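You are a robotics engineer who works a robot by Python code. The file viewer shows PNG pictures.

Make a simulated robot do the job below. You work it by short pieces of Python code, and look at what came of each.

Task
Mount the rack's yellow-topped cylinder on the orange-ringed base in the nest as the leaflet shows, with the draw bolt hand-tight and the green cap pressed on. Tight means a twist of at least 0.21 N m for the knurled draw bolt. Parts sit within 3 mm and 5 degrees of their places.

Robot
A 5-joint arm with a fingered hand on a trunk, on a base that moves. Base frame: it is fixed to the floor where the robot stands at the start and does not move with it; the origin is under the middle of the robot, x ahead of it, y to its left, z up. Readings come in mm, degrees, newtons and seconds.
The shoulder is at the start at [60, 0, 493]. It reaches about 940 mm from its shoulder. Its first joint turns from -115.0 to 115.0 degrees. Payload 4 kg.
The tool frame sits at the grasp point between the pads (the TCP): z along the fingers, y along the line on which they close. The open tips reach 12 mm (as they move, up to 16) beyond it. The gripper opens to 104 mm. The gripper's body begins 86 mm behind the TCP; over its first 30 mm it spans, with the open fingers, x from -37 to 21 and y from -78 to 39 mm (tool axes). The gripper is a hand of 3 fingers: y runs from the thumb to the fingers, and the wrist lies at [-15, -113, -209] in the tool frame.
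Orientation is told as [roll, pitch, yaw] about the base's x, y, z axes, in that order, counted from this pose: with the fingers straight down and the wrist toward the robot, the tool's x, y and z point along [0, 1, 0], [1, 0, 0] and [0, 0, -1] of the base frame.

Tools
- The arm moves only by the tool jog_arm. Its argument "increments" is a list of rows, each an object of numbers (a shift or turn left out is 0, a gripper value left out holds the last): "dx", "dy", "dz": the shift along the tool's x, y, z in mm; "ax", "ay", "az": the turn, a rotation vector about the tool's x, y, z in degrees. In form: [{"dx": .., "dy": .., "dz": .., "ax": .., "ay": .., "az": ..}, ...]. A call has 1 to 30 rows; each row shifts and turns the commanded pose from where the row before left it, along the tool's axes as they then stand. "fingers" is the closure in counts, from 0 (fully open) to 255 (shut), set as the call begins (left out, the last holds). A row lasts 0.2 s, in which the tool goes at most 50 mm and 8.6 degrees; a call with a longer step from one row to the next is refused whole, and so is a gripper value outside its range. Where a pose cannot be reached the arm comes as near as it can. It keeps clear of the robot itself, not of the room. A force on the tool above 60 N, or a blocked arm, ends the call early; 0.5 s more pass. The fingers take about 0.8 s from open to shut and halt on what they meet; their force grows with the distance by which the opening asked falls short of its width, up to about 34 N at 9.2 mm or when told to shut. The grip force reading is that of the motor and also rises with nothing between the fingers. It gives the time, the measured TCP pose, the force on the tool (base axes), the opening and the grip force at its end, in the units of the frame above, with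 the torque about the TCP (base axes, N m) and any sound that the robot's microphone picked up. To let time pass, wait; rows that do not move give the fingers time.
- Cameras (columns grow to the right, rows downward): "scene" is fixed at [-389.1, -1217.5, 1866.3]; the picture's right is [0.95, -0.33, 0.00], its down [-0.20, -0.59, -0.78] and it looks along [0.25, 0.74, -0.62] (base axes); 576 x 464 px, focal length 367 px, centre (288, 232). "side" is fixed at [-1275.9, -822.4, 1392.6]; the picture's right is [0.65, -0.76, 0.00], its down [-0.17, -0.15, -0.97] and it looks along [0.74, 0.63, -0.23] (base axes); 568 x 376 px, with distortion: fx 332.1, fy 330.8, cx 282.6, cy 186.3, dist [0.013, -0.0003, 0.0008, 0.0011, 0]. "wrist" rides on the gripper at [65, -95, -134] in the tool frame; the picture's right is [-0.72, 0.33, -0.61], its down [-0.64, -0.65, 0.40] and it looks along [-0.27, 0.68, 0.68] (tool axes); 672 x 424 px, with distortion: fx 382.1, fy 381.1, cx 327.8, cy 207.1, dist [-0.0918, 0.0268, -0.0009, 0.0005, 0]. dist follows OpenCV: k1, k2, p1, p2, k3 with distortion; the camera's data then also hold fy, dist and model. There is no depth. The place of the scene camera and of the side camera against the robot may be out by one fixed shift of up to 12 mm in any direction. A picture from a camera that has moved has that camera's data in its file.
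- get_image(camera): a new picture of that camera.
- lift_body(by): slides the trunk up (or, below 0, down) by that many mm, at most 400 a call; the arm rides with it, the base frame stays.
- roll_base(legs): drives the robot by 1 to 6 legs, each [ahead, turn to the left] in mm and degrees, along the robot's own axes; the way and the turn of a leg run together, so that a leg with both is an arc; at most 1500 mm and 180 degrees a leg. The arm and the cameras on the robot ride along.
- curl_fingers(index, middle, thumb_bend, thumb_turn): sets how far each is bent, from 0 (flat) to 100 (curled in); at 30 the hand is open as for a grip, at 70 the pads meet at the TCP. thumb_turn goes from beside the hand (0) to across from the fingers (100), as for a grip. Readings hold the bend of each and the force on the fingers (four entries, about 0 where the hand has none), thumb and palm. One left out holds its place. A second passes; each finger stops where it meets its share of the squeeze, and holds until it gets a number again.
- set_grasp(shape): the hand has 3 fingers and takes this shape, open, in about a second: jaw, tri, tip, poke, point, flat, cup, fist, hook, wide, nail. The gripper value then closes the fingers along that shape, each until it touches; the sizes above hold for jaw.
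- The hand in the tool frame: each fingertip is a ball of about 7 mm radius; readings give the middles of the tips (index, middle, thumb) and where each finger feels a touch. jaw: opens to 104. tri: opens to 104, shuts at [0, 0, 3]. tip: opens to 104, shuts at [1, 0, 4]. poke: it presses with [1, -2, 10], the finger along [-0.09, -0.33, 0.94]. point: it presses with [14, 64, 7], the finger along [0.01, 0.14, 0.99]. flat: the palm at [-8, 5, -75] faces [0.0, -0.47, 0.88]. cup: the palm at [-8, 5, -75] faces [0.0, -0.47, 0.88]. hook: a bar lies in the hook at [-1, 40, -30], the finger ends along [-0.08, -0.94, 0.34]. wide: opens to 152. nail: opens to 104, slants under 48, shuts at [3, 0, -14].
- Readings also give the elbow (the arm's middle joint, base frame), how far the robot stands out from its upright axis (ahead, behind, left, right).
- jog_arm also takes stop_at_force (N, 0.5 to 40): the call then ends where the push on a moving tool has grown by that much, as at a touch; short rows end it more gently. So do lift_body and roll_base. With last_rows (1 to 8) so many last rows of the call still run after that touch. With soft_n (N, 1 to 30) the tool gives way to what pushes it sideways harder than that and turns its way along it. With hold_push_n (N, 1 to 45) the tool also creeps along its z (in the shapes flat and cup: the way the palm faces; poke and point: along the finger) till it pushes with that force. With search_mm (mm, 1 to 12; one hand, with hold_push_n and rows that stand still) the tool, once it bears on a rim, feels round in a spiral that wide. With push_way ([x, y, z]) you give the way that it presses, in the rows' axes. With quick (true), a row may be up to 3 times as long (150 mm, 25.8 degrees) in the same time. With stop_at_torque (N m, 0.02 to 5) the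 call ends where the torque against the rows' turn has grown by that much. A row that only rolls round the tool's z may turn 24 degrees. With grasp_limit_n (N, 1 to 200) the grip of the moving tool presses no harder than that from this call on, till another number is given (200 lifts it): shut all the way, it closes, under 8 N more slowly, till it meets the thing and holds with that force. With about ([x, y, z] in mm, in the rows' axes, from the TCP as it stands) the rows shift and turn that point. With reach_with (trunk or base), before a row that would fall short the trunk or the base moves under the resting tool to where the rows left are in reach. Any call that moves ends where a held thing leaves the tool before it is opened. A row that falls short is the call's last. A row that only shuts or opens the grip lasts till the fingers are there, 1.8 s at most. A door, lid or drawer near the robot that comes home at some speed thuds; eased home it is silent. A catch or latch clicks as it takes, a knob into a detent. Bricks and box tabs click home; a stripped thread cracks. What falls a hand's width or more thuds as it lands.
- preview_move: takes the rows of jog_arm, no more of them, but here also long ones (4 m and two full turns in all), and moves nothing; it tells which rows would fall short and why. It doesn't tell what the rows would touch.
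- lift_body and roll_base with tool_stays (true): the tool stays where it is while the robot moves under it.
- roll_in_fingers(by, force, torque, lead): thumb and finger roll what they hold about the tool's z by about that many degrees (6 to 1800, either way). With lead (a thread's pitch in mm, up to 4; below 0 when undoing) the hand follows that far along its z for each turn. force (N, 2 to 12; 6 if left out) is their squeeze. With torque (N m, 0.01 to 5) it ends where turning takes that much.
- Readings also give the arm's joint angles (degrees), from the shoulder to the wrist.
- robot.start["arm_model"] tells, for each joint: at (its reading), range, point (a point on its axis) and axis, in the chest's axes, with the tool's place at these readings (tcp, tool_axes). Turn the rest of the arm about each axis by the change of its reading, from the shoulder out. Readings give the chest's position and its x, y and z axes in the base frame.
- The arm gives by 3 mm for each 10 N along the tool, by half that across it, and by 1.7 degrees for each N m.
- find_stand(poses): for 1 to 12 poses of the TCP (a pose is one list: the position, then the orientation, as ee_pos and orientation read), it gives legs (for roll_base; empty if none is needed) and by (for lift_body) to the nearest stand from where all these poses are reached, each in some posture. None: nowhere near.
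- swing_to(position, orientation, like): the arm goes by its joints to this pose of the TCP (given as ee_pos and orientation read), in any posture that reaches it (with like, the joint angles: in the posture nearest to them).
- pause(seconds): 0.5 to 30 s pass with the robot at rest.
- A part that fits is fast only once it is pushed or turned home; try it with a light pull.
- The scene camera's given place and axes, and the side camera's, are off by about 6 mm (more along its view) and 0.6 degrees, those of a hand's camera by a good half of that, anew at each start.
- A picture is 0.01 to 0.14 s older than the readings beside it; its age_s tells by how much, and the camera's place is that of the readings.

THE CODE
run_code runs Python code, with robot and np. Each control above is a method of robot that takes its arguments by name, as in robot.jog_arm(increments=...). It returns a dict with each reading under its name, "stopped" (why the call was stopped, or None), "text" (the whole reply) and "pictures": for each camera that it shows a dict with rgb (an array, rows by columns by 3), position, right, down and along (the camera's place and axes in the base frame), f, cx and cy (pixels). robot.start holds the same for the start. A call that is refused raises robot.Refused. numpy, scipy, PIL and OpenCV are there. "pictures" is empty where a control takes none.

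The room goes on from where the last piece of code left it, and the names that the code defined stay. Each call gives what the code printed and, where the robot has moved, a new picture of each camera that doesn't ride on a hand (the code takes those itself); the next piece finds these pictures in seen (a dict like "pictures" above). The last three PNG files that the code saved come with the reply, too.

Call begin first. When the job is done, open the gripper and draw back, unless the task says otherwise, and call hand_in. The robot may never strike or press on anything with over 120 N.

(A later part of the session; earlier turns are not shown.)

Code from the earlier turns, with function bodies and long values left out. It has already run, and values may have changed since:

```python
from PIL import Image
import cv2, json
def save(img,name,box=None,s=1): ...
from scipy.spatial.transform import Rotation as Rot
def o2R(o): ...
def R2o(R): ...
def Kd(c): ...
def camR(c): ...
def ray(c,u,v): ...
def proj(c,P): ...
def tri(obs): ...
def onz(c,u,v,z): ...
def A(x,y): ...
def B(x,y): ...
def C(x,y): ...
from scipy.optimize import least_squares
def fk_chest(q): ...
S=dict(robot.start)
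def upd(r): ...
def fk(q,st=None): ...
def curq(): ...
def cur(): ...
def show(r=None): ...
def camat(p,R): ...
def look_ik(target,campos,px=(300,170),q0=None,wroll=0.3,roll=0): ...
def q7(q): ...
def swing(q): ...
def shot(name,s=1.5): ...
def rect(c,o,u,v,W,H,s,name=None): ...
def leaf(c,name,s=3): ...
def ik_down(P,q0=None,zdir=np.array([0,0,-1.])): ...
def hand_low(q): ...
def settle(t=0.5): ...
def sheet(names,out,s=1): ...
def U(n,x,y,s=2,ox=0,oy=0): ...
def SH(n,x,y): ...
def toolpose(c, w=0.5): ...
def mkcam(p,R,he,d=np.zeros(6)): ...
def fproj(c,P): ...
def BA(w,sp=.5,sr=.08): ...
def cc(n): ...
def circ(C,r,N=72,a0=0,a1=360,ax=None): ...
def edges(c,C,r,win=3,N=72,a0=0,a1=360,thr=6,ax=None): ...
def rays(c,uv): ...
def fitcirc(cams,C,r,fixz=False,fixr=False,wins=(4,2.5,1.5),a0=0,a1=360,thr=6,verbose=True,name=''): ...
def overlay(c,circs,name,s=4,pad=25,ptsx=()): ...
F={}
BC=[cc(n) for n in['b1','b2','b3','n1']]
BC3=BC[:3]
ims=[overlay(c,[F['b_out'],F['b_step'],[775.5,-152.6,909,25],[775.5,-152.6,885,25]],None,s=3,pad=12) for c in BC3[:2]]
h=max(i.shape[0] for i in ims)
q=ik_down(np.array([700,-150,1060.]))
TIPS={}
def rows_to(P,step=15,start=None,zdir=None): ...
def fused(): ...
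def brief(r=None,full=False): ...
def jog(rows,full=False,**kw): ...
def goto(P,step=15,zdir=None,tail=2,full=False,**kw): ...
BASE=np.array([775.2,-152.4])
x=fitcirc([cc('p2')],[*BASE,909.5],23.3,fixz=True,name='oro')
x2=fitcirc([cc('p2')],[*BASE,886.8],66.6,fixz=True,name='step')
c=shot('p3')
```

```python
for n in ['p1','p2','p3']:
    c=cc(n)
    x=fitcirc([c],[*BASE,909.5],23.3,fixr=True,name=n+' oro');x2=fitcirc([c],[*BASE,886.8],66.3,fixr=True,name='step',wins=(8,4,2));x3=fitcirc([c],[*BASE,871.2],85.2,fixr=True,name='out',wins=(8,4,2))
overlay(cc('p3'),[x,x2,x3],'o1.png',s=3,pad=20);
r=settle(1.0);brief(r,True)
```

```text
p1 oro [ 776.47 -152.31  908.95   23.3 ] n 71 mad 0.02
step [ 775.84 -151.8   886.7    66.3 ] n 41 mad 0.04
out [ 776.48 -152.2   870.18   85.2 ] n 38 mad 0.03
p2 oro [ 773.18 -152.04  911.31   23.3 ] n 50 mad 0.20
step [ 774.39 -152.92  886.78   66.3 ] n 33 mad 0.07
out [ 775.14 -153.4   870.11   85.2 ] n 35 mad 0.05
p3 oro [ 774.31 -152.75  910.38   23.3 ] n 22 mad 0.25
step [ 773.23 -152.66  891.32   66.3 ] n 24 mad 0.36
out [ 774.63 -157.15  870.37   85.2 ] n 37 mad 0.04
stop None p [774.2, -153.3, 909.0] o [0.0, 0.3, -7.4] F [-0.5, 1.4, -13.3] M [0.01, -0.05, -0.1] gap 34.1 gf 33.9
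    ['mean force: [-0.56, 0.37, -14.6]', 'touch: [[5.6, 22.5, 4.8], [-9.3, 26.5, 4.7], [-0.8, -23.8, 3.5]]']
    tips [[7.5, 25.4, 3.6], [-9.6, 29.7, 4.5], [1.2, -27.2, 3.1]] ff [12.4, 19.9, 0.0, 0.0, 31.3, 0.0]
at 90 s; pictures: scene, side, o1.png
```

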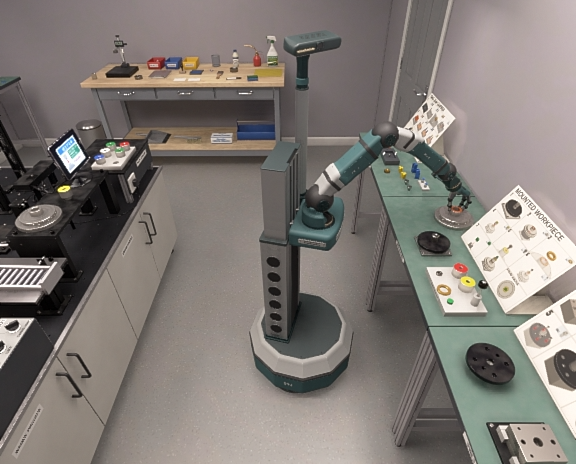

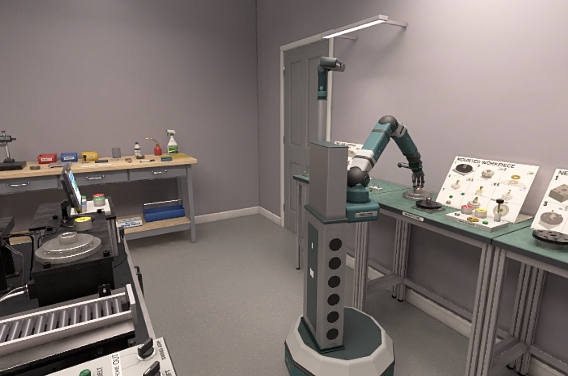

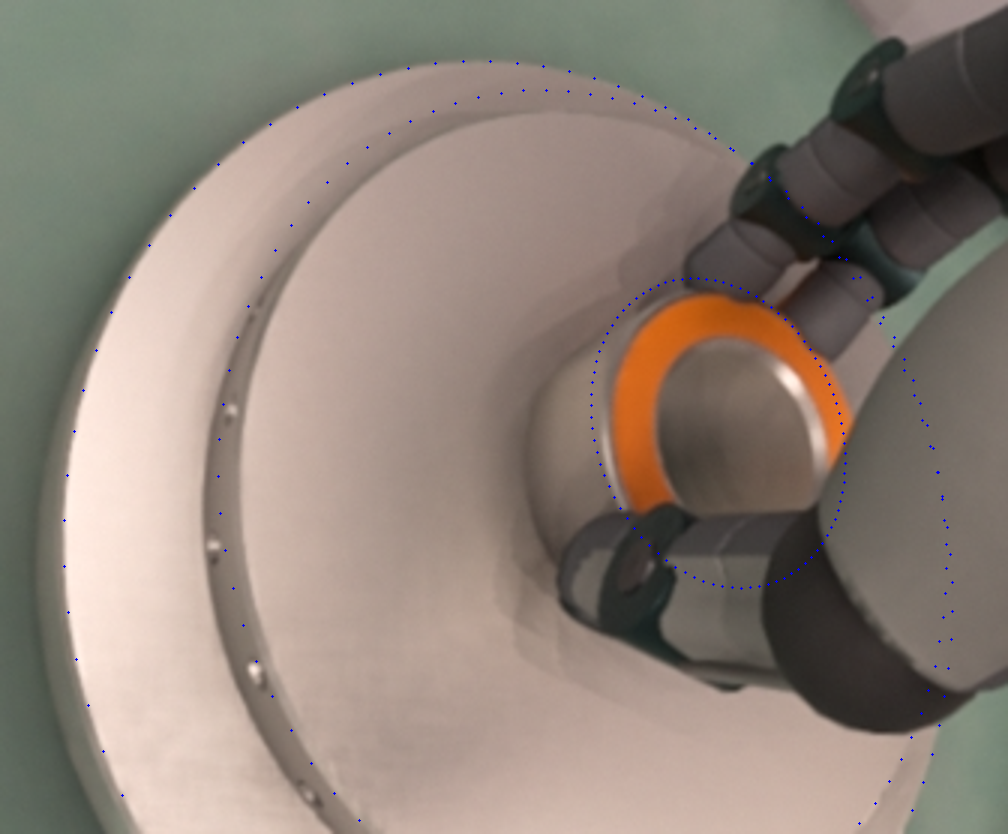

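```python
def axR(t): return Rot.from_rotvec([t[0],t[1],0],degrees=True).as_matrix()
def fitbody(cams,model,C,tilt=(0,0),wins=(6,3,1.5),fix=(),prior=None,name='',thr=6):
    # model: list of (dz,r[,a0,a1]); C: reference point
    x=np.r_[C,tilt].astype(float);x00=x.copy();pw=np.array([.01]*5)
    for i in fix: pw[i]=100
    if prior is not None: pw=np.array(prior,float)
    for win in wins:
        A=axR(x[3:]);E=[]
        for c in cams:
            for m in model:
                e=edges(c,x[:3]+A[:,2]*m[0],m[1],win,ax=A,thr=thr,a0=m[2] if len(m)>2 else 0,a1=m[3] if len(m)>2 else 360)
                if len(e): E.append((c,rays(c,e),m))
        def f(x):
            A=axR(x[3:]);o=[]
            for c,W,m in E:
                o_=(c['position']-x[:3])@A;w=W@A
                Q=o_+w*((m[0]-o_[2])/w[:,2])[:,None];o.append(np.linalg.norm(Q[:,:2],axis=1)-m[1])
            return np.r_[np.concatenate(o),(x-x00)*pw]
        s=least_squares(f,x,loss='cauchy',f_scale=.2);x=s.x
    print(name,x.round(2),'n',len(s.fun)-5,'mad %.2f'%np.median(np.abs(s.fun)))
    return x
def overbody(c,model,x,name,s=3,pad=20):
    A=axR(x[3:]);uvs=[fproj(c,circ(x[:3]+A[:,2]*m[0],m[1],90,ax=A)) for m in model];al=np.vstack(uvs)
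    x0,y0=np.clip(al.min(0)-pad,0,[660,410]).astype(int);x1,y1=np.clip(al.max(0)+pad,10,[672,424]).astype(int)
    im=np.array(Image.fromarray(c['rgb'][y0:y1,x0:x1]).resize(((x1-x0)*s,(y1-y0)*s),Image.BICUBIC))
    for uv in uvs:
        for u,v in uv: cv2.circle(im,(int(round((u-x0+.5)*s-.5)),int(round((v-y0+.5)*s-.5))),1,(0,0,255),-1)
    Image.fromarray(im).save(name)
MB=[(0,23.3),(-23.3,66.4),(-38.9,85.2)]
for n in['b1','b2','b3','p1','p2']: fitbody([cc(n)],MB,[775.5,-152.5,909.8],name=n)
for st in ([774.6,-157,909.8,0,0],[774.6,-155,914,0,0],[774.6,-155,912,3,0],[774.6,-155,912,-3,0]):
    x=fitbody([cc('p3')],MB,st[:3],st[3:],name='p3',wins=(9,6,3,1.5))
x=fitbody([cc('p3')],MB,[774.6,-157,909.8],name='p3',wins=(9,6,3,1.5))
overbody(cc('p3'),MB,x,'o1.png')
```

```text
b1 [ 774.88 -152.71  910.05    0.02   -0.2 ] n 202 mad 0.16
b2 [ 775.07 -152.2   910.19    0.03   -0.12] n 210 mad 0.13
b3 [ 774.82 -152.25  910.64   -0.04   -0.15] n 214 mad 0.10
p1 [ 776.35 -152.19  909.17    0.06   -0.05] n 155 mad 0.08
p2 [ 774.98 -153.21  909.29   -0.04    0.04] n 112 mad 0.15
p3 [ 774.21 -157.01  909.24   -0.13   -0.35] n 115 mad 0.16
p3 [ 774.21 -157.01  909.24   -0.13   -0.35] n 115 mad 0.16
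p3 [ 774.2  -157.01  909.25   -0.14   -0.36] n 115 mad 0.16
p3 [ 774.21 -157.01  909.24   -0.13   -0.35] n 115 mad 0.16
p3 [ 774.21 -157.01  909.24   -0.13   -0.35] n 115 mad 0.16
at 90 s; pictures: o1.png
```

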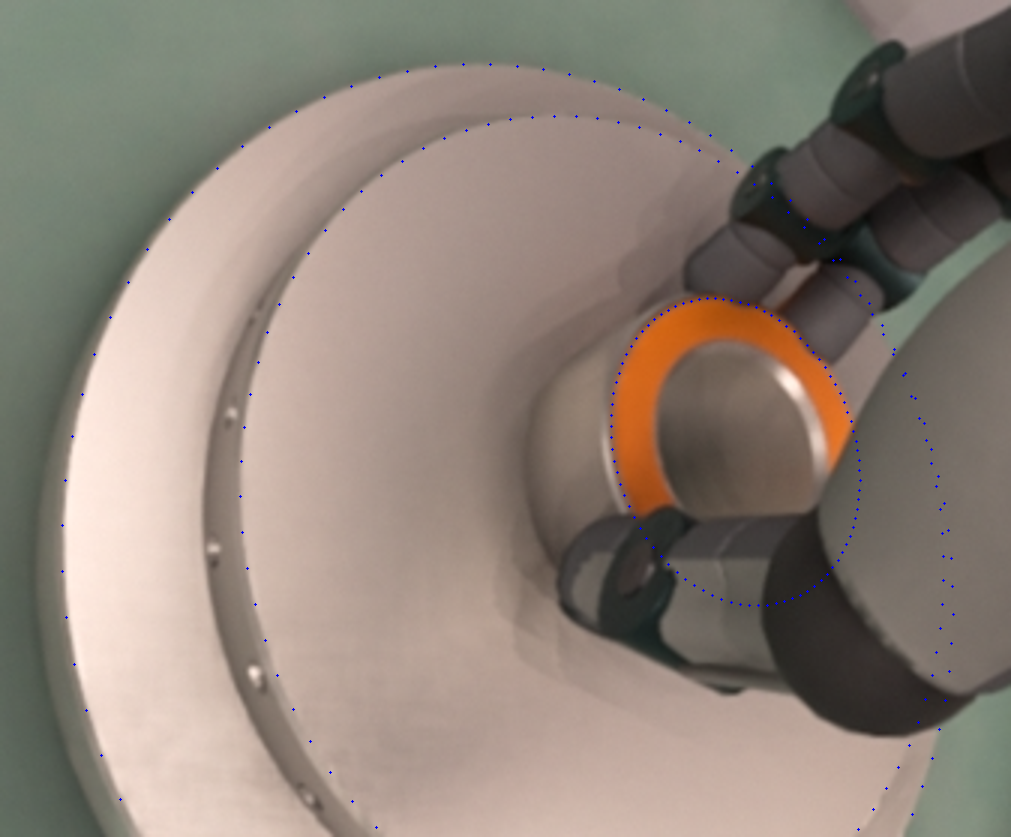

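```python
jog([dict(dz=1.5)]*3+[{}]*2,full=True)
jog([{}]*3,fingers=40)
jog([dict(dz=-8)]*4+[{}]*2)
r=upd(robot.set_grasp(shape='jaw'));jog([{}]*2,fingers=40)
shot('p4');xb=fitbody([cc('p4')],MB,[774.6,-157,909.8],name='p4',wins=(9,6,3,1.5))
```

```text
stop None p [774.1, -153.4, 908.5] o [0.0, 0.1, -7.4] F [0.3, 2.6, -5.4] M [0.01, -0.02, -0.12] gap 34.1 gf 33.4
    ['mean force: [-0.37, 2.76, -6.07]', 'touch: [[6.2, 21.6, 4.3], [-9.3, 26.0, 4.2], [-0.4, -23.5, 3.7]]', "joints allow a turn about the tool's z of: [0.0, 0.0]"]
    tips [[7.5, 25.4, 3.6], [-9.6, 29.7, 4.5], [1.2, -27.2, 3.1]] ff [13.1, 19.8, 0.0, 0.0, 32.3, 0.1]
stop None p [774.7, -153.6, 909.6] o [0.0, 0.1, -7.4] F [-0.3, 0.1, -0.3] M [0.01, -0.02, 0.0] gap 88.3 gf 0.1
    ['mean force: [-0.48, 0.79, -0.67]', "joints allow a turn about the tool's z of: [0.0, 0.0]"]
stop None p [774.8, -152.7, 942.3] o [0.1, 0.1, -7.4] F [0.3, 0.5, -0.8] M [0.0, 0.0, 0.03] gap 88.3 gf 0.0
    ['mean force: [0.3, -0.4, 0.26]', "joints allow a turn about the tool's z of: [0.0, 0.0]"]
stop None p [774.8, -152.7, 941.9] o [0.1, 0.1, -7.4] F [0.7, 0.1, 0.2] M [0.0, -0.02, 0.0] gap 86.6 gf 0.0
    ['mean force: [-0.01, -0.1, 0.15]', "joints allow a turn about the tool's z of: [0.0, 0.0]"]
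p4 [ 774.53 -160.29  909.09   -0.01   -0.05] n 147 mad 0.10
at 96 s; pictures: scene, side, p4.png
```

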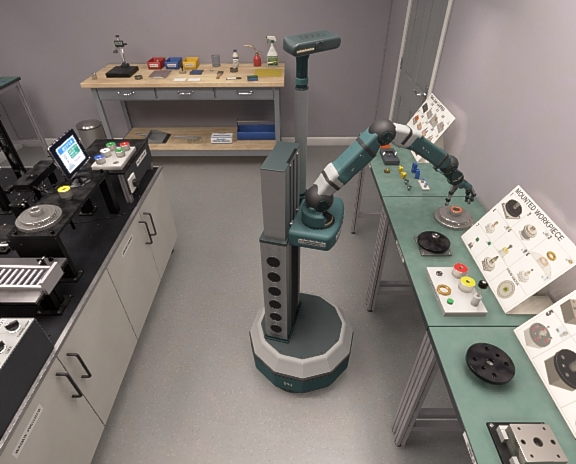

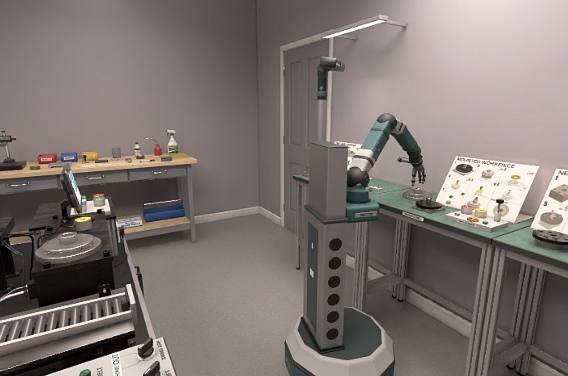

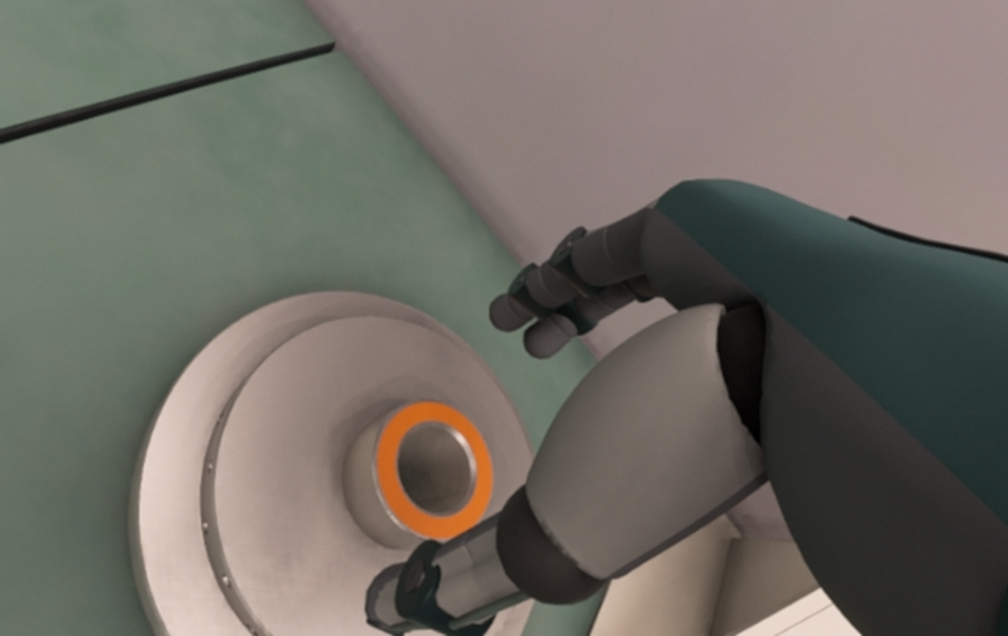

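```python
p,R=cur()
tgt=np.array([xb[0],xb[1],0])-R@np.array([-1.2,0,0])+np.array([-.4,0,0])
goto([tgt[0],tgt[1],925],step=8)
goto([tgt[0],tgt[1],897.5],step=4,stop_at_force=3)
jog([{}]*2,fingers=110)
jog([{}]*6,fingers=255,full=True)
def basein(n,guess):
    c=shot(n);x=fitbody([cc(n)],MB,guess[:3],guess[3:],name=n,wins=(7,4,1.5));p,R=toolpose(c);print('    in tool',R.T@(x[:3]-p));return x
xb=basein('p5',xb)
for i in range(5):
    jog([dict(dz=-.75)]*2+[{}]*3,full=True);xb=basein('p6',xb)
```

```text
stop None p [772.9, -158.6, 925.6] o [-0.2, -0.1, -7.6] F [-0.3, -0.5, 0.3] M [-0.02, -0.01, -0.04] gap 87.9 gf 0.1
    ['mean force: [0.04, 0.01, -0.12]', "joints allow a turn about the tool's z of: [0.0, 0.0]"]
stop None p [774.5, -159.0, 897.3] o [-0.2, -0.1, -7.6] F [0.5, 0.1, 0.4] M [-0.01, 0.0, -0.02] gap 87.9 gf 0.1
    ['mean force: [0.3, -0.35, 0.11]', "joints allow a turn about the tool's z of: [0.0, 0.0]"]
stop None p [774.6, -159.0, 897.6] o [-0.2, -0.1, -7.6] F [-0.1, 0.9, -0.7] M [0.04, -0.01, -0.01] gap 57.5 gf 0.1
    ['mean force: [-0.17, -0.14, 0.11]', "joints allow a turn about the tool's z of: [0.0, 0.0]"]
stop None p [774.7, -157.8, 897.6] o [0.0, 0.1, -7.7] F [0.1, 1.7, -0.3] M [0.06, 0.03, 0.08] gap 37.0 gf 34.6
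    ['mean force: [0.07, 0.75, 0.07]', 'touch: [[5.3, 23.7, 4.0], [-11.1, 23.9, 3.6], [-0.3, -23.8, 3.0]]', "joints allow a turn about the tool's z of: [0.0, 0.0]"]
    tips [[6.2, 27.8, 3.5], [-11.9, 27.3, 3.7], [1.6, -28.3, 2.3]] ff [21.3, 11.2, 0.0, 0.0, 32.0, 0.0]
p5 [ 774.49 -159.59  909.51   -0.08   -0.24] n 117 mad 0.15
    in tool [ -1.429  -0.136 -11.613]
stop None p [774.5, -158.1, 897.9] o [0.0, 0.1, -7.8] F [2.0, 3.8, -1.0] M [0.01, 0.02, 0.03] gap 36.8 gf 34.0
    ['mean force: [1.38, 4.52, -2.31]', 'touch: [[4.6, 25.0, 3.8], [-10.7, 23.7, 3.7], [0.0, -23.6, 2.7]]', "joints allow a turn about the tool's z of: [0.0, 0.0]"]
    tips [[6.2, 27.8, 3.5], [-10.7, 28.5, 4.2], [1.6, -28.3, 2.3]] ff [21.5, 11.8, 0.0, 0.0, 31.8, 0.0]
p6 [ 774.52 -159.62  909.68   -0.     -0.06] n 114 mad 0.13
    in tool [ -1.143   0.012 -11.509]
stop None p [774.6, -158.0, 898.0] o [0.0, 0.2, -7.8] F [0.7, 2.8, -3.7] M [0.0, -0.03, 0.02] gap 36.9 gf 34.2
    ['mean force: [1.26, 3.51, -3.49]', 'touch: [[5.0, 24.6, 4.4], [-9.6, 24.3, 4.2], [1.0, -23.7, 3.3]]', "joints allow a turn about the tool's z of: [0.0, 0.0]"]
    tips [[6.2, 27.8, 3.5], [-10.7, 28.5, 4.2], [0.0, -27.8, 2.9]] ff [21.2, 12.0, 0.0, 0.0, 32.0, 0.0]
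p6 [ 774.32 -159.97  908.9    -0.02   -0.08] n 116 mad 0.13
    in tool [ -1.31    0.043 -11.288]
stop None p [773.4, -158.1, 898.2] o [0.0, 0.2, -8.0] F [3.3, 2.6, -7.8] M [0.0, -0.01, 0.02] gap 36.5 gf 33.2
    ['mean force: [3.4, 3.13, -7.62]', 'touch: [[5.7, 24.5, 3.8], [-9.6, 23.8, 3.4], [-0.8, -23.3, 2.9]]', "joints allow a turn about the tool's z of: [0.0, 0.0]"]
    tips [[6.2, 27.8, 3.5], [-10.7, 29.0, 4.0], [0.0, -27.8, 2.9]] ff [21.3, 12.7, 0.0, 0.0, 30.4, 0.0]
p6 [ 773.66 -160.02  909.14   -0.1    -0.03] n 110 mad 0.14
    in tool [ -1.325   0.09  -11.272]
stop None p [773.5, -158.1, 898.4] o [0.0, 0.3, -8.0] F [2.3, 3.9, -10.1] M [0.01, -0.04, -0.05] gap 36.4 gf 34.2
    ['mean force: [2.24, 3.12, -9.25]', 'touch: [[4.7, 24.6, 4.1], [-9.7, 23.7, 3.6], [-0.9, -24.2, 3.3]]', "joints allow a turn about the tool's z of: [0.0, 0.0]"]
    tips [[6.2, 27.8, 3.5], [-10.7, 29.0, 4.0], [0.0, -27.8, 2.9]] ff [21.0, 12.2, 0.0, 0.0, 31.1, 0.0]
p6 [ 774.01 -159.89  909.31   -0.1     0.02] n 114 mad 0.14
    in tool [ -1.326  -0.021 -11.164]
stop None p [773.5, -160.4, 900.3] o [0.0, 0.3, -8.1] F [0.0, -0.1, -15.9] M [0.06, 0.0, -0.08] gap 35.3 gf 34.5
    ['mean force: [-0.22, 1.13, -14.34]', 'touch: [[5.0, 24.7, 3.9], [-11.1, 26.1, 3.9], [-3.0, -23.9, 3.0]]', "joints allow a turn about the tool's z of: [0.0, 0.0]"]
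    tips [[6.2, 27.8, 3.5], [-10.7, 29.0, 4.0], [-2.1, -28.1, 3.0]] ff [20.0, 11.9, 0.0, 0.1, 31.7, 0.1]
p6 [ 772.61 -163.94  910.15   -0.25   -0.21] n 120 mad 0.13
    in tool [-3.299 -0.282 -9.822]
at 109 s; pictures: scene, side, p5.png, p6.png
```

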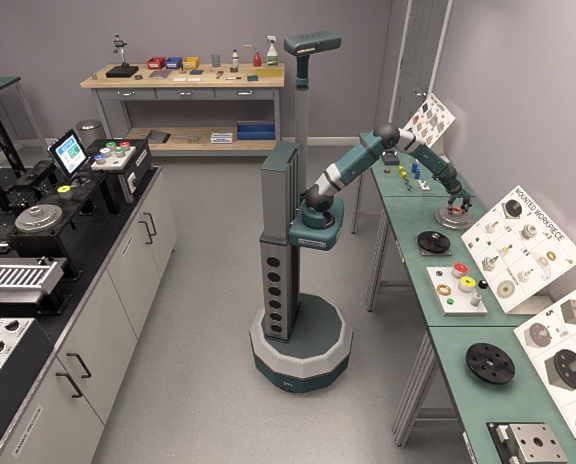

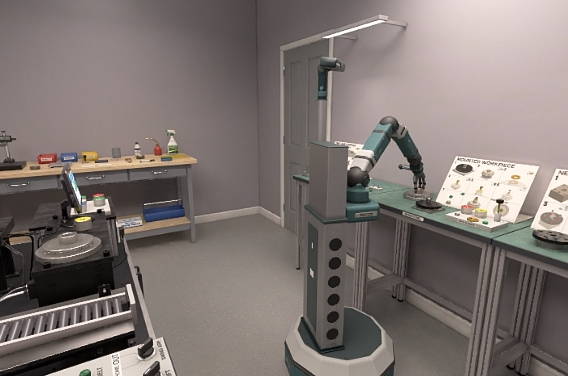

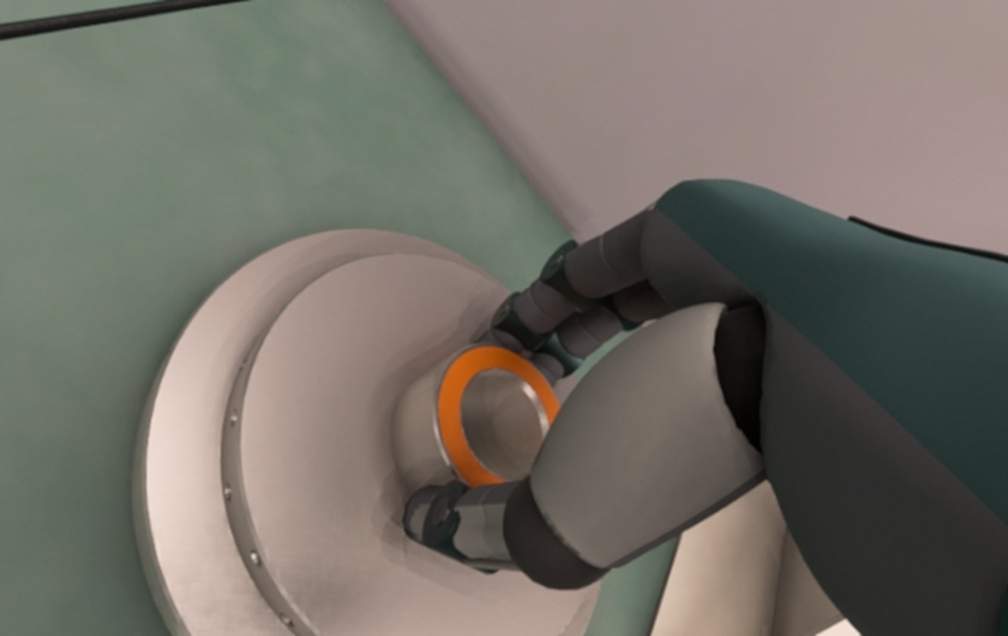

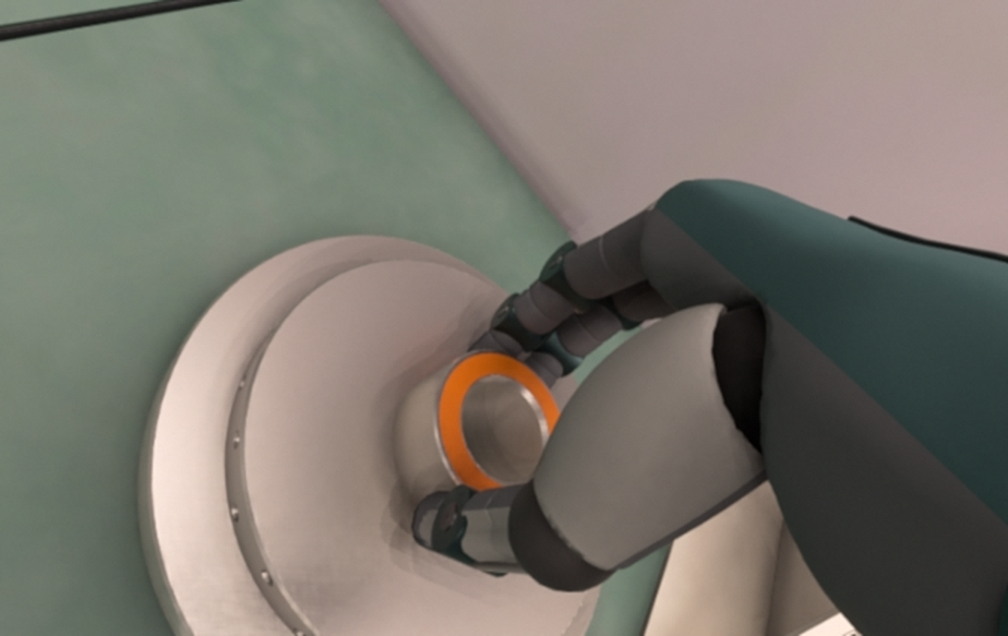

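```python
for i in range(2):
    jog([dict(dz=-.75)]*2+[{}]*2,full=True);xb=basein('p6',xb)
for i in range(2):
    brief(settle(1.0),True);xb=basein('p7',xb)
```

```text
stop None p [775.3, -161.3, 900.7] o [0.0, 0.2, -8.0] F [-0.8, -0.8, -16.3] M [0.03, 0.02, -0.04] gap 34.9 gf 33.8
    ['mean force: [-0.14, -0.11, -15.92]', 'touch: [[5.2, 23.5, 3.7], [-11.5, 25.7, 4.1], [-3.1, -23.9, 2.7]]', "joints allow a turn about the tool's z of: [0.0, 0.0]"]
    tips [[6.6, 27.1, 4.2], [-10.7, 29.0, 4.0], [-2.1, -28.1, 3.0]] ff [20.0, 11.6, 0.0, 0.0, 31.1, 0.0]
p6 [ 775.14 -164.9   908.98   -0.     -0.01] n 109 mad 0.10
    in tool [-4.046  0.033 -8.055]
stop None p [774.7, -160.7, 903.4] o [-0.1, 0.2, -8.0] F [0.4, 0.1, -15.5] M [0.05, 0.04, 0.01] gap 34.8 gf 34.1
    ['mean force: [0.82, 0.23, -16.54]', 'touch: [[5.4, 24.2, 4.1], [-10.1, 24.7, 4.3], [-2.6, -23.2, 2.6]]', "joints allow a turn about the tool's z of: [0.0, 0.0]"]
    tips [[6.6, 27.1, 4.2], [-10.7, 29.0, 4.0], [-1.4, -27.8, 2.6]] ff [20.0, 12.0, 0.0, 0.1, 30.2, 0.0]
p6 [ 774.12 -164.78  909.56   -0.03    0.01] n 112 mad 0.11
    in tool [-4.213 -0.141 -6.638]
stop None p [774.8, -160.7, 903.7] o [0.0, 0.3, -7.8] F [1.2, 0.2, -14.8] M [0.02, 0.04, 0.06] gap 34.8 gf 33.4
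    ['mean force: [1.14, 0.05, -15.37]', 'touch: [[4.3, 22.8, 4.0], [-9.7, 25.7, 4.0], [-1.4, -24.1, 3.8]]']
    tips [[6.6, 27.1, 4.2], [-10.7, 29.0, 4.0], [-1.4, -27.8, 2.6]] ff [19.8, 11.8, 0.0, 0.0, 29.5, 0.1]
p7 [ 774.1  -164.75  909.6     0.07    0.06] n 114 mad 0.14
    in tool [-4.202 -0.222 -6.381]
stop None p [774.8, -160.7, 903.7] o [0.0, 0.3, -7.8] F [0.5, -0.1, -15.8] M [0.0, 0.05, 0.02] gap 34.8 gf 34.0
    ['mean force: [1.28, 0.04, -14.82]', 'touch: [[4.7, 23.1, 4.2], [-10.4, 25.0, 4.0], [-1.2, -24.5, 2.9]]']
    tips [[6.6, 27.1, 4.2], [-10.7, 29.0, 4.0], [-1.4, -27.8, 2.6]] ff [19.8, 11.9, 0.1, 0.0, 29.4, 0.0]
p7 [ 774.08 -164.74  909.61    0.01    0.01] n 111 mad 0.14
    in tool [-4.191 -0.247 -6.388]
at 113 s; pictures: scene, side, p6.png, p7.png
```

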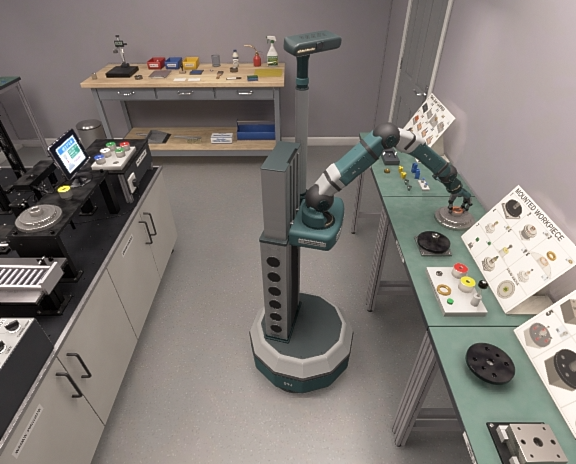

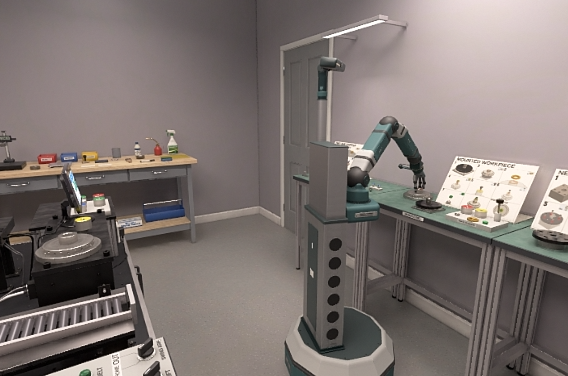

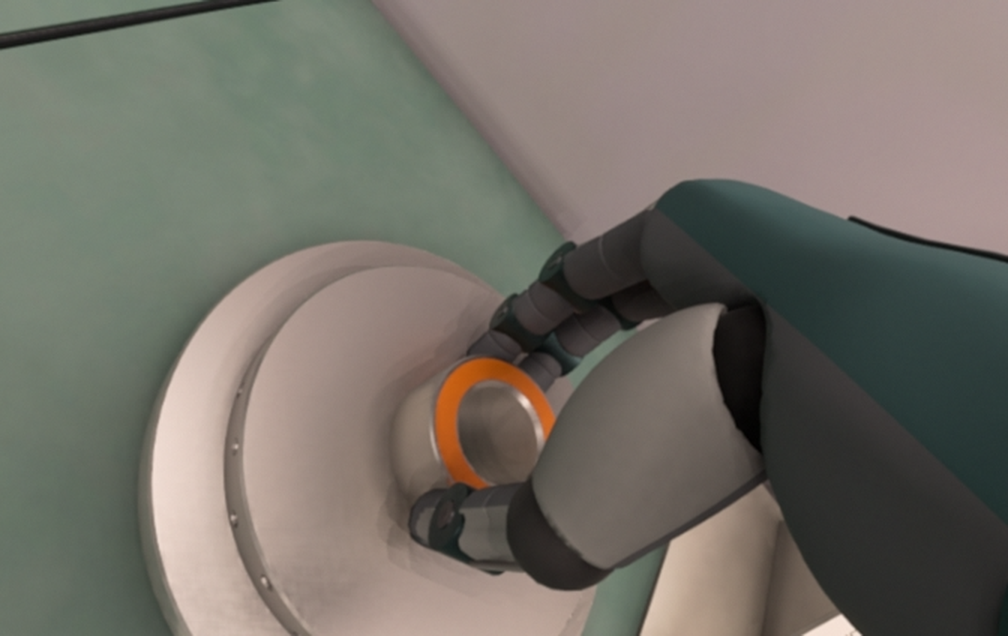

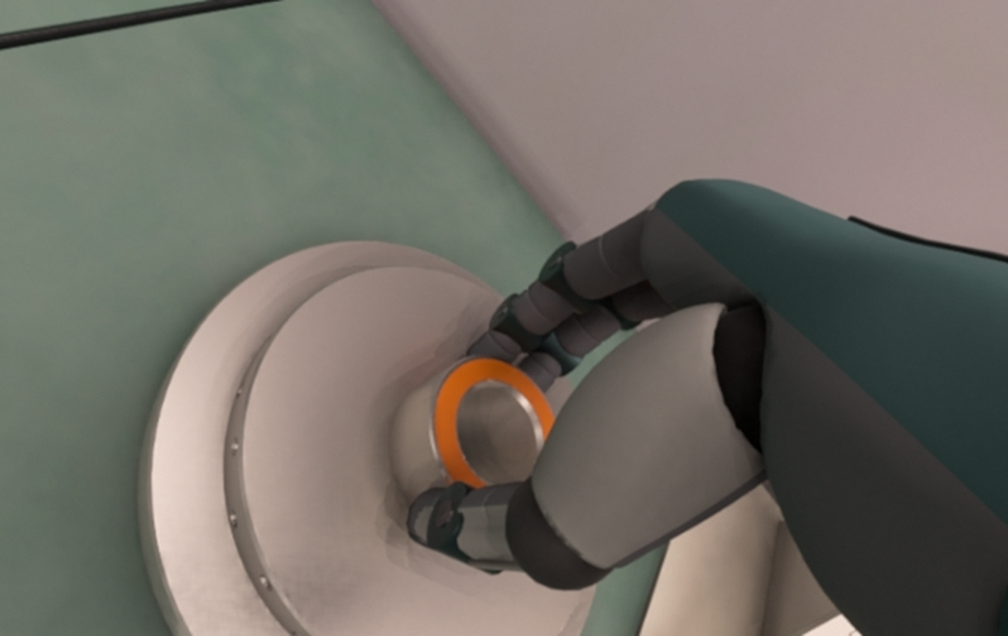

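```python
def mf(r=None):
    r=r or S
    for l in r['text'].split('\n'):
        if l.startswith('mean force'): return np.array(json.loads(l.split(':')[1]))
    return np.array(r['contact_force'])
brief(settle(8.0),True)
for i in range(8):
    r=upd(robot.jog_arm(increments=[dict(dz=1)]*2+[{}]*4))
    c=shot('p6');import io,contextlib
    with contextlib.redirect_stdout(io.StringIO()): xb=fitbody([cc('p6')],MB,xb[:3],xb[3:],wins=(7,4,1.5))
    p,R=toolpose(c);it=R.T@(xb[:3]-p)
    print(i,mf(),r['ee_pos'],it,r['finger forces'],r['finger_gap'])
    if mf()[2]>30 or it[2]<-11: break
```

```text
stop None p [775.4, -159.3, 903.0] o [0.0, 0.3, -7.8] F [1.6, -1.5, -13.9] M [0.03, 0.06, 0.11] gap 34.9 gf 34.0
    ['mean force: [1.84, -1.65, -13.55]', 'touch: [[5.7, 23.5, 4.6], [-9.4, 24.3, 4.2], [0.4, -24.3, 3.5]]']
    tips [[6.6, 27.1, 4.2], [-10.7, 29.0, 4.0], [0.7, -28.2, 3.3]] ff [19.6, 13.0, 0.1, 0.0, 29.1, 0.2]
0 [  2.91  -1.59 -11.11] [775.4, -159.0, 902.9] [-4.416 -0.464 -6.148] [19.4, 13.8, 0.0, 0.1, 29.2, 0.0] 34.8
1 [ 1.69 -1.54 -6.09] [775.4, -159.0, 902.5] [-4.475 -0.477 -6.356] [19.3, 13.5, 0.0, 0.0, 30.2, 0.0] 34.8
2 [ 1.98 -1.61 -1.25] [776.7, -159.5, 903.5] [-4.478 -0.45  -6.689] [19.5, 14.1, 0.1, 0.0, 30.4, 0.0] 34.9
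3 [2.87 0.5  0.71] [776.6, -159.6, 903.3] [-4.364 -0.41  -6.957] [20.0, 15.0, 0.0, 0.0, 31.2, 0.0] 34.9
4 [1.97 0.1  4.54] [775.5, -159.2, 902.0] [-4.529 -0.445 -7.321] [19.6, 15.1, 0.2, 0.0, 32.0, 0.1] 35.4
5 [1.45 0.29 7.41] [775.7, -159.1, 901.5] [-4.606 -0.61  -7.789] [19.7, 15.3, 0.1, 0.0, 33.1, 0.0] 35.4
6 [1.9  1.81 9.35] [776.5, -160.1, 901.8] [-4.468 -0.692 -8.174] [20.2, 15.3, 0.1, 0.0, 33.6, 0.0] 35.9
7 [ 1.61  2.42 12.92] [776.6, -160.2, 901.3] [-4.355 -0.867 -8.681] [20.8, 14.9, 0.0, 0.0, 34.3, 0.1] 35.5
at 131 s; pictures: scene, side, p6.png
```

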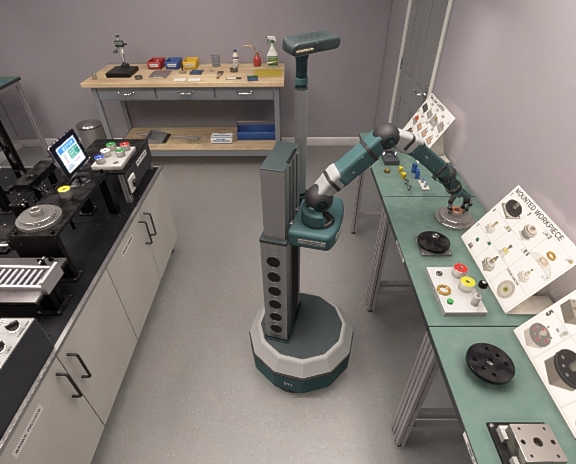

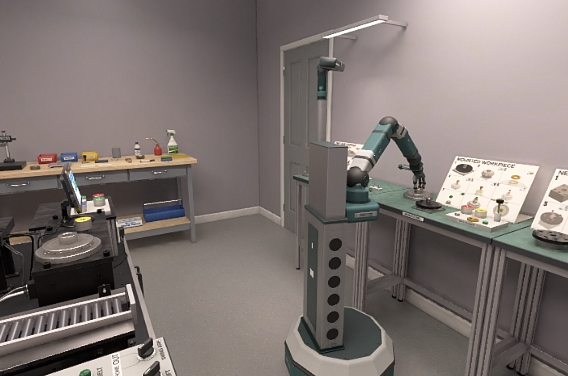

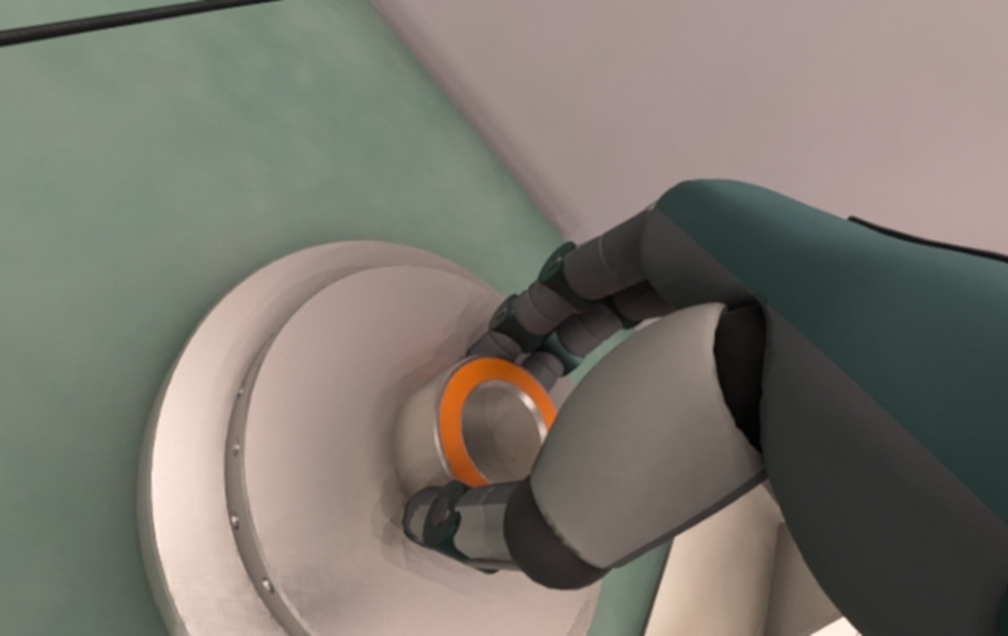

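```python
def quiet(f,*a,**k):
    with contextlib.redirect_stdout(io.StringIO()): return f(*a,**k)
def logb(tag=''):
    global xb
    c=shot('p6');xb=quiet(fitbody,[cc('p6')],MB,xb[:3],xb[3:],wins=(7,4,1.5))
    p,R=toolpose(c);it=R.T@(xb[:3]-p)
    print(tag,mf(),S['ee_pos'],'intool',it,'base',xb,S['finger forces'],S['finger_gap']);return it
for i in range(8):
    r=upd(robot.jog_arm(increments=[dict(dz=1)]*2+[{}]*4));it=logb(i)
    if mf()[2]>28 or it[2]<-12: break
```

```text
0 [ 0.81  3.01 15.93] [776.0, -160.1, 898.9] intool [-4.436 -0.894 -9.406] base [ 774.226 -164.934  908.522    0.011   -0.003] [20.8, 15.0, 0.1, 0.0, 34.8, 0.1] 35.6
1 [ 0.45  2.37 17.07] [776.5, -159.6, 898.9] intool [ -4.834  -1.223 -10.625] base [ 775.323 -164.444  909.13    -0.17     0.037] [20.5, 14.0, 0.1, 0.0, 34.6, 0.0] 36.2
2 [ 1.51  3.21 18.55] [777.2, -159.0, 897.1] intool [ -4.976  -0.896 -11.306] base [ 775.101 -164.05   909.062   -0.141   -0.055] [21.8, 14.3, 0.0, 0.1, 34.5, 0.0] 36.2
3 [-0.16  4.15 20.12] [776.0, -159.1, 897.0] intool [ -5.037  -1.108 -12.827] base [ 774.337 -164.325  909.43    -0.322   -0.14 ] [21.0, 13.4, 0.0, 0.1, 35.0, 0.1] 36.2
at 136 s; pictures: scene, side, p6.png
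```

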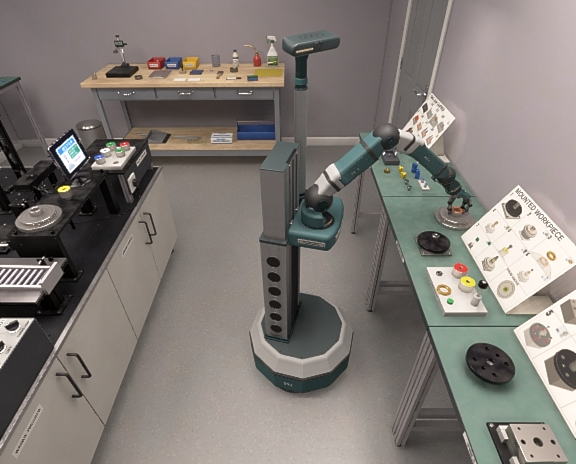

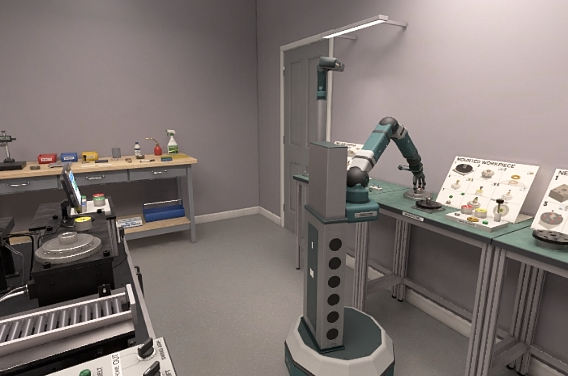

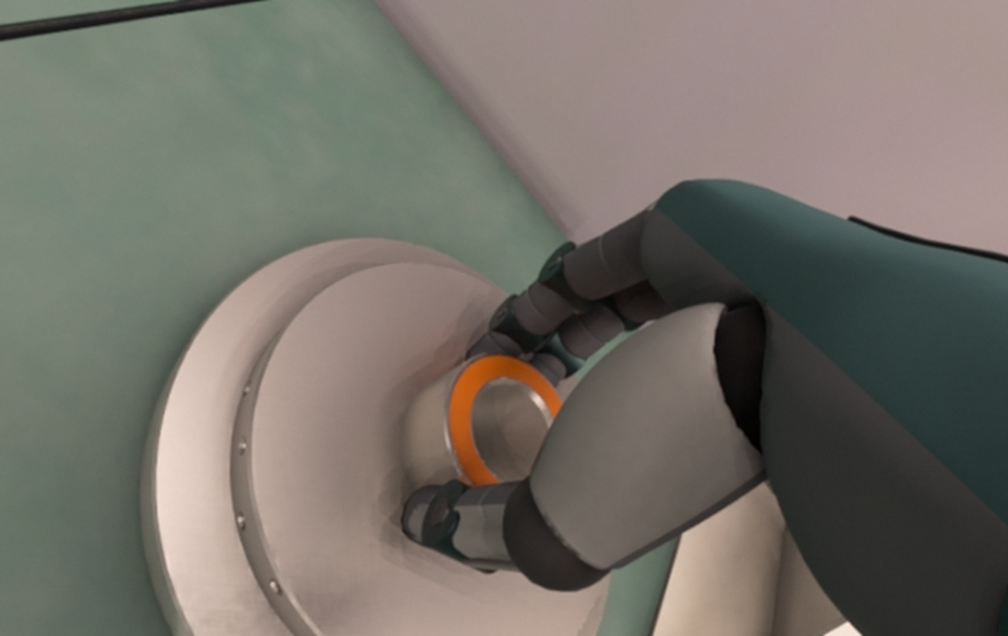

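```python
upd(robot.jog_arm(increments=[dict(dz=-2)]*5+[{}]*4));logb('relief')
for i in range(5):
    upd(robot.jog_arm(increments=[dict(dy=-1)]*3+[{}]*3));logb(f'drag{i}')
```

```text
relief [4.8  2.22 3.73] [774.4, -159.6, 897.8] intool [ -5.171  -0.606 -11.385] base [ 774.129 -164.574  909.056   -0.033    0.025] [22.5, 13.4, 0.1, 0.0, 31.2, 0.0] 35.6
drag0 [8.85 2.12 2.65] [775.6, -159.5, 897.8] intool [ -5.087  -0.004 -11.698] base [ 774.395 -164.278  909.452   -0.295   -0.044] [23.4, 14.2, 0.0, 0.0, 29.6, 0.1] 36.0
drag1 [10.78 -0.28  2.2 ] [774.3, -159.4, 898.7] intool [ -4.998   1.039 -11.313] base [ 773.643 -163.974  909.382   -0.109   -0.112] [23.8, 16.1, 0.0, 0.0, 28.7, 0.1] 36.2
drag2 [10.81  0.62  2.49] [771.6, -158.0, 897.4] intool [ -5.45    1.512 -11.561] base [ 771.894 -163.687  908.843    0.085    0.1  ] [22.2, 17.3, 0.1, 0.0, 26.8, 0.0] 36.0
drag3 [11.62  0.16  2.13] [767.1, -158.2, 898.4] intool [ -5.887   2.023 -11.655] base [ 768.313 -163.763  909.579   -0.192   -0.125] [22.8, 17.9, 0.0, 0.0, 27.4, 0.1] 35.9
drag4 [10.9  -1.37  1.53] [765.1, -157.9, 897.9] intool [ -6.013   1.925 -11.771] base [ 765.834 -163.669  909.728   -0.386   -0.286] [22.1, 18.0, 0.0, 0.1, 26.5, 0.0] 36.0
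at 145 s; pictures: scene, side, p6.png
```

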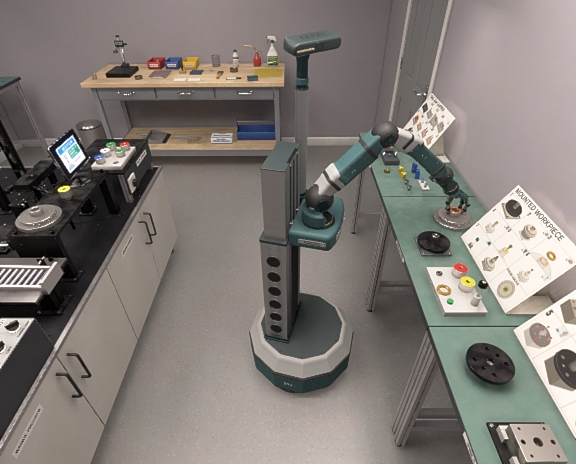

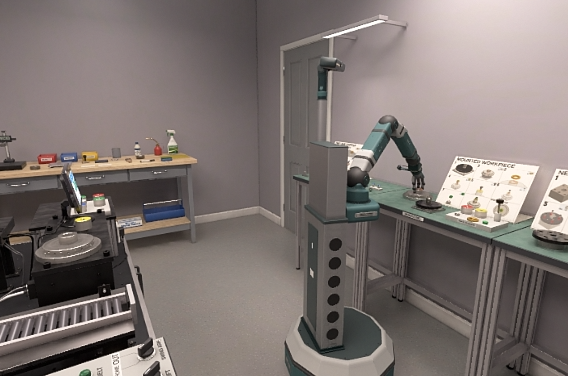

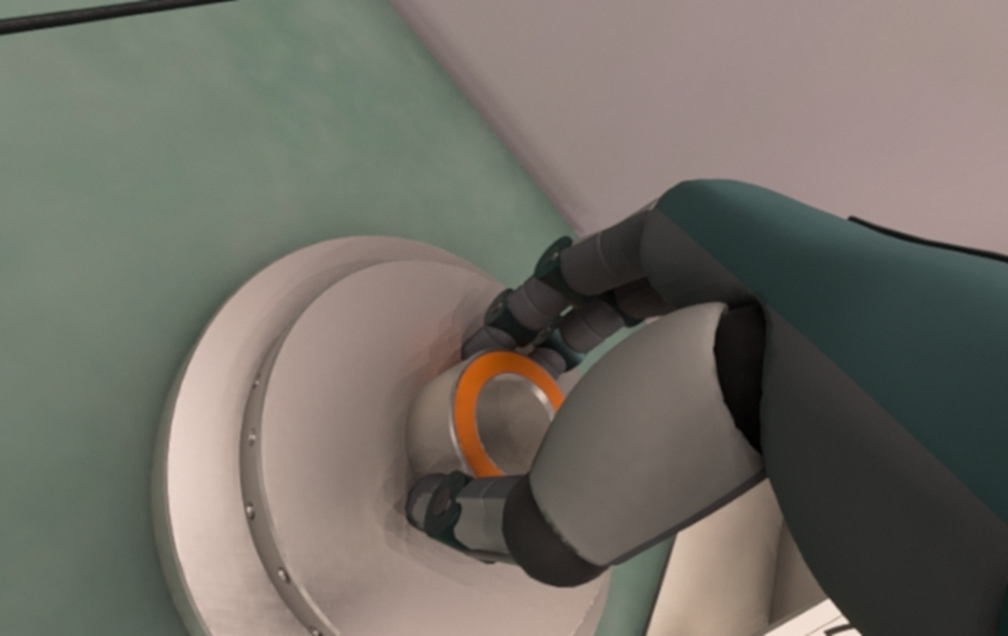

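```python
upd(robot.jog_arm(increments=[dict(dy=1)]*3+[dict(dz=-1)]*6+[{}]*4));logb('pull')
for i in range(3):
    upd(robot.jog_arm(increments=[dict(dy=-1)]*3+[{}]*4));logb(f'drag{i}')
```

```text
pull [ 5.56 -2.45 -5.97] [765.3, -157.9, 898.4] intool [ -6.06    1.312 -11.257] base [ 765.718 -164.322  909.605   -0.168   -0.058] [20.5, 15.8, 0.0, 0.1, 28.3, 0.1] 36.3
drag0 [ 9.85  4.91 -0.54] [768.4, -155.1, 905.2] intool [-9.98  -1.357 -7.004] base [ 765.354 -164.221  911.885   -1.538   -1.138] [0.1, 10.6, 0.0, 0.1, 0.0, 0.0] 6.2
drag1 [ 9.26  2.12 -0.46] [764.4, -152.2, 903.4] intool [-11.054   1.534  -8.88 ] base [ 763.903 -164.202  913.15    -0.549    0.307] [0.0, 10.3, 0.0, 0.1, 0.1, 0.0] 0.0
drag2 [ 9.76  1.95 -0.89] [762.4, -152.9, 905.7] intool [-9.124  1.651 -4.315] base [ 763.399 -162.373  910.154   -2.307    0.68 ] [0.0, 9.5, 0.0, 0.1, 0.1, 0.0] 0.0
at 153 s; pictures: scene, side, p6.png
```

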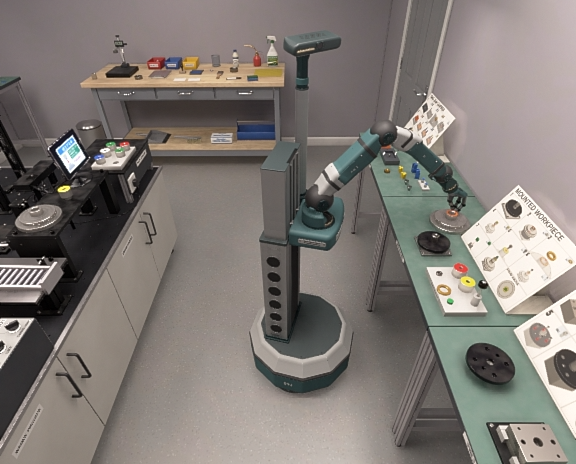

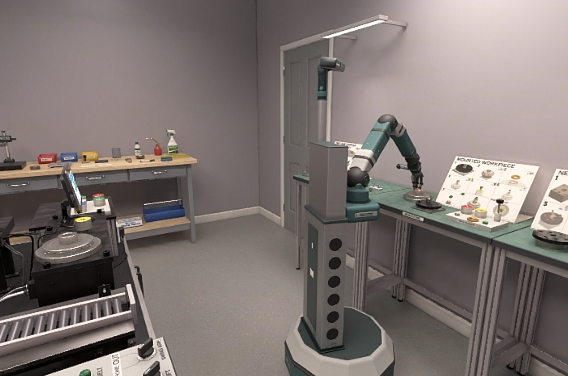

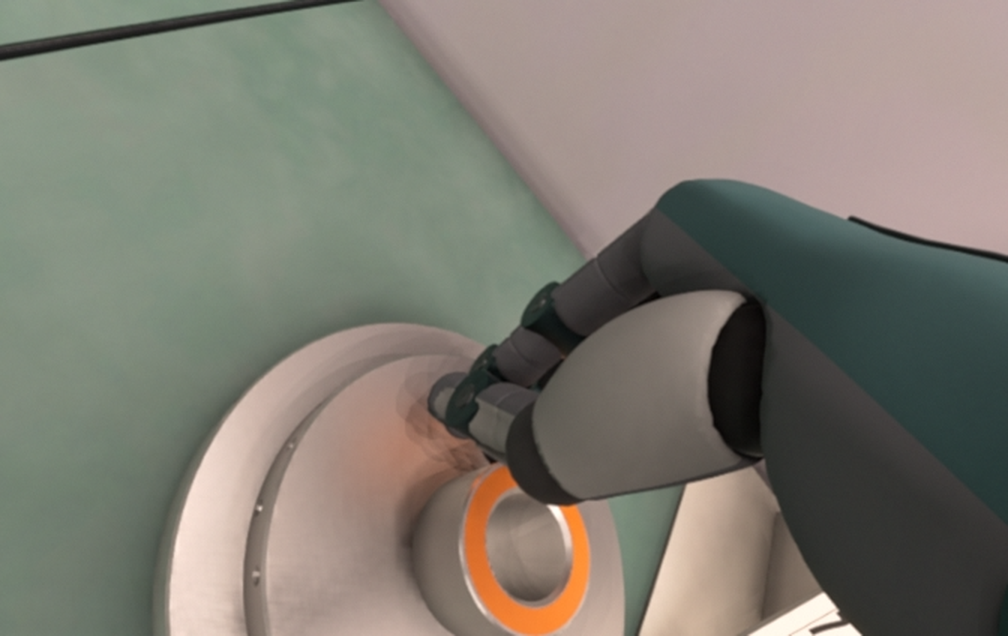

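```python
jog([dict(dy=2)]*3+[dict(dz=-6)]*6+[{}]*2,full=True)
jog([{}]*2,fingers=40)
goto([720,-160,1010],step=15)
c=shot('p8')
def orange_c(c):
    im=c['rgb'].astype(int);m=(im[...,0]>190)&(im[...,0]-im[...,2]>110)&(im[...,1]<175)&(im[...,1]>80)
    ys,xs=np.nonzero(m);return xs,ys
xs,ys=orange_c(c);P=np.array([onz(cc('p8'),u,v,909.5) for u,v in zip(xs[::7],ys[::7])]);g=np.median(P,0);print(g)
xb=fitbody([cc('p8')],MB,g,wins=(9,6,3,1.5))
```

```text
stop None p [763.6, -155.0, 941.0] o [-0.1, -0.4, -7.5] F [0.2, 0.8, -0.6] M [0.02, 0.01, 0.03] gap 0.0 gf 34.2
    ['mean force: [0.27, -0.29, -0.37]', "joints allow a turn about the tool's z of: [0.0, 0.0]"]
    tips [[5.0, 2.8, 3.4], [-10.7, -7.6, -3.6], [11.4, 3.2, -0.9]] ff [0.1, 0.0, 0.0, 0.1, 0.1, 0.0]
stop None p [763.5, -154.9, 941.2] o [-0.1, -0.5, -7.5] F [-1.2, -0.2, 0.4] M [0.01, -0.01, 0.03] gap 86.8 gf 0.0
    ['mean force: [0.1, 0.0, 0.07]', "joints allow a turn about the tool's z of: [0.0, 0.0]"]
stop None p [719.6, -160.6, 1009.8] o [0.0, 0.1, -8.7] F [0.5, 0.3, 0.0] M [0.03, 0.02, 0.02] gap 86.8 gf 0.2
    ['mean force: [0.05, -0.32, 0.32]', "joints allow a turn about the tool's z of: [0.0, 0.0]"]
[ 734.341 -175.961  909.5  ]
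 [ 735.86 -176.97  910.24   -0.23   -0.08] n 171 mad 0.14
at 159 s; pictures: scene, side, p8.png
```

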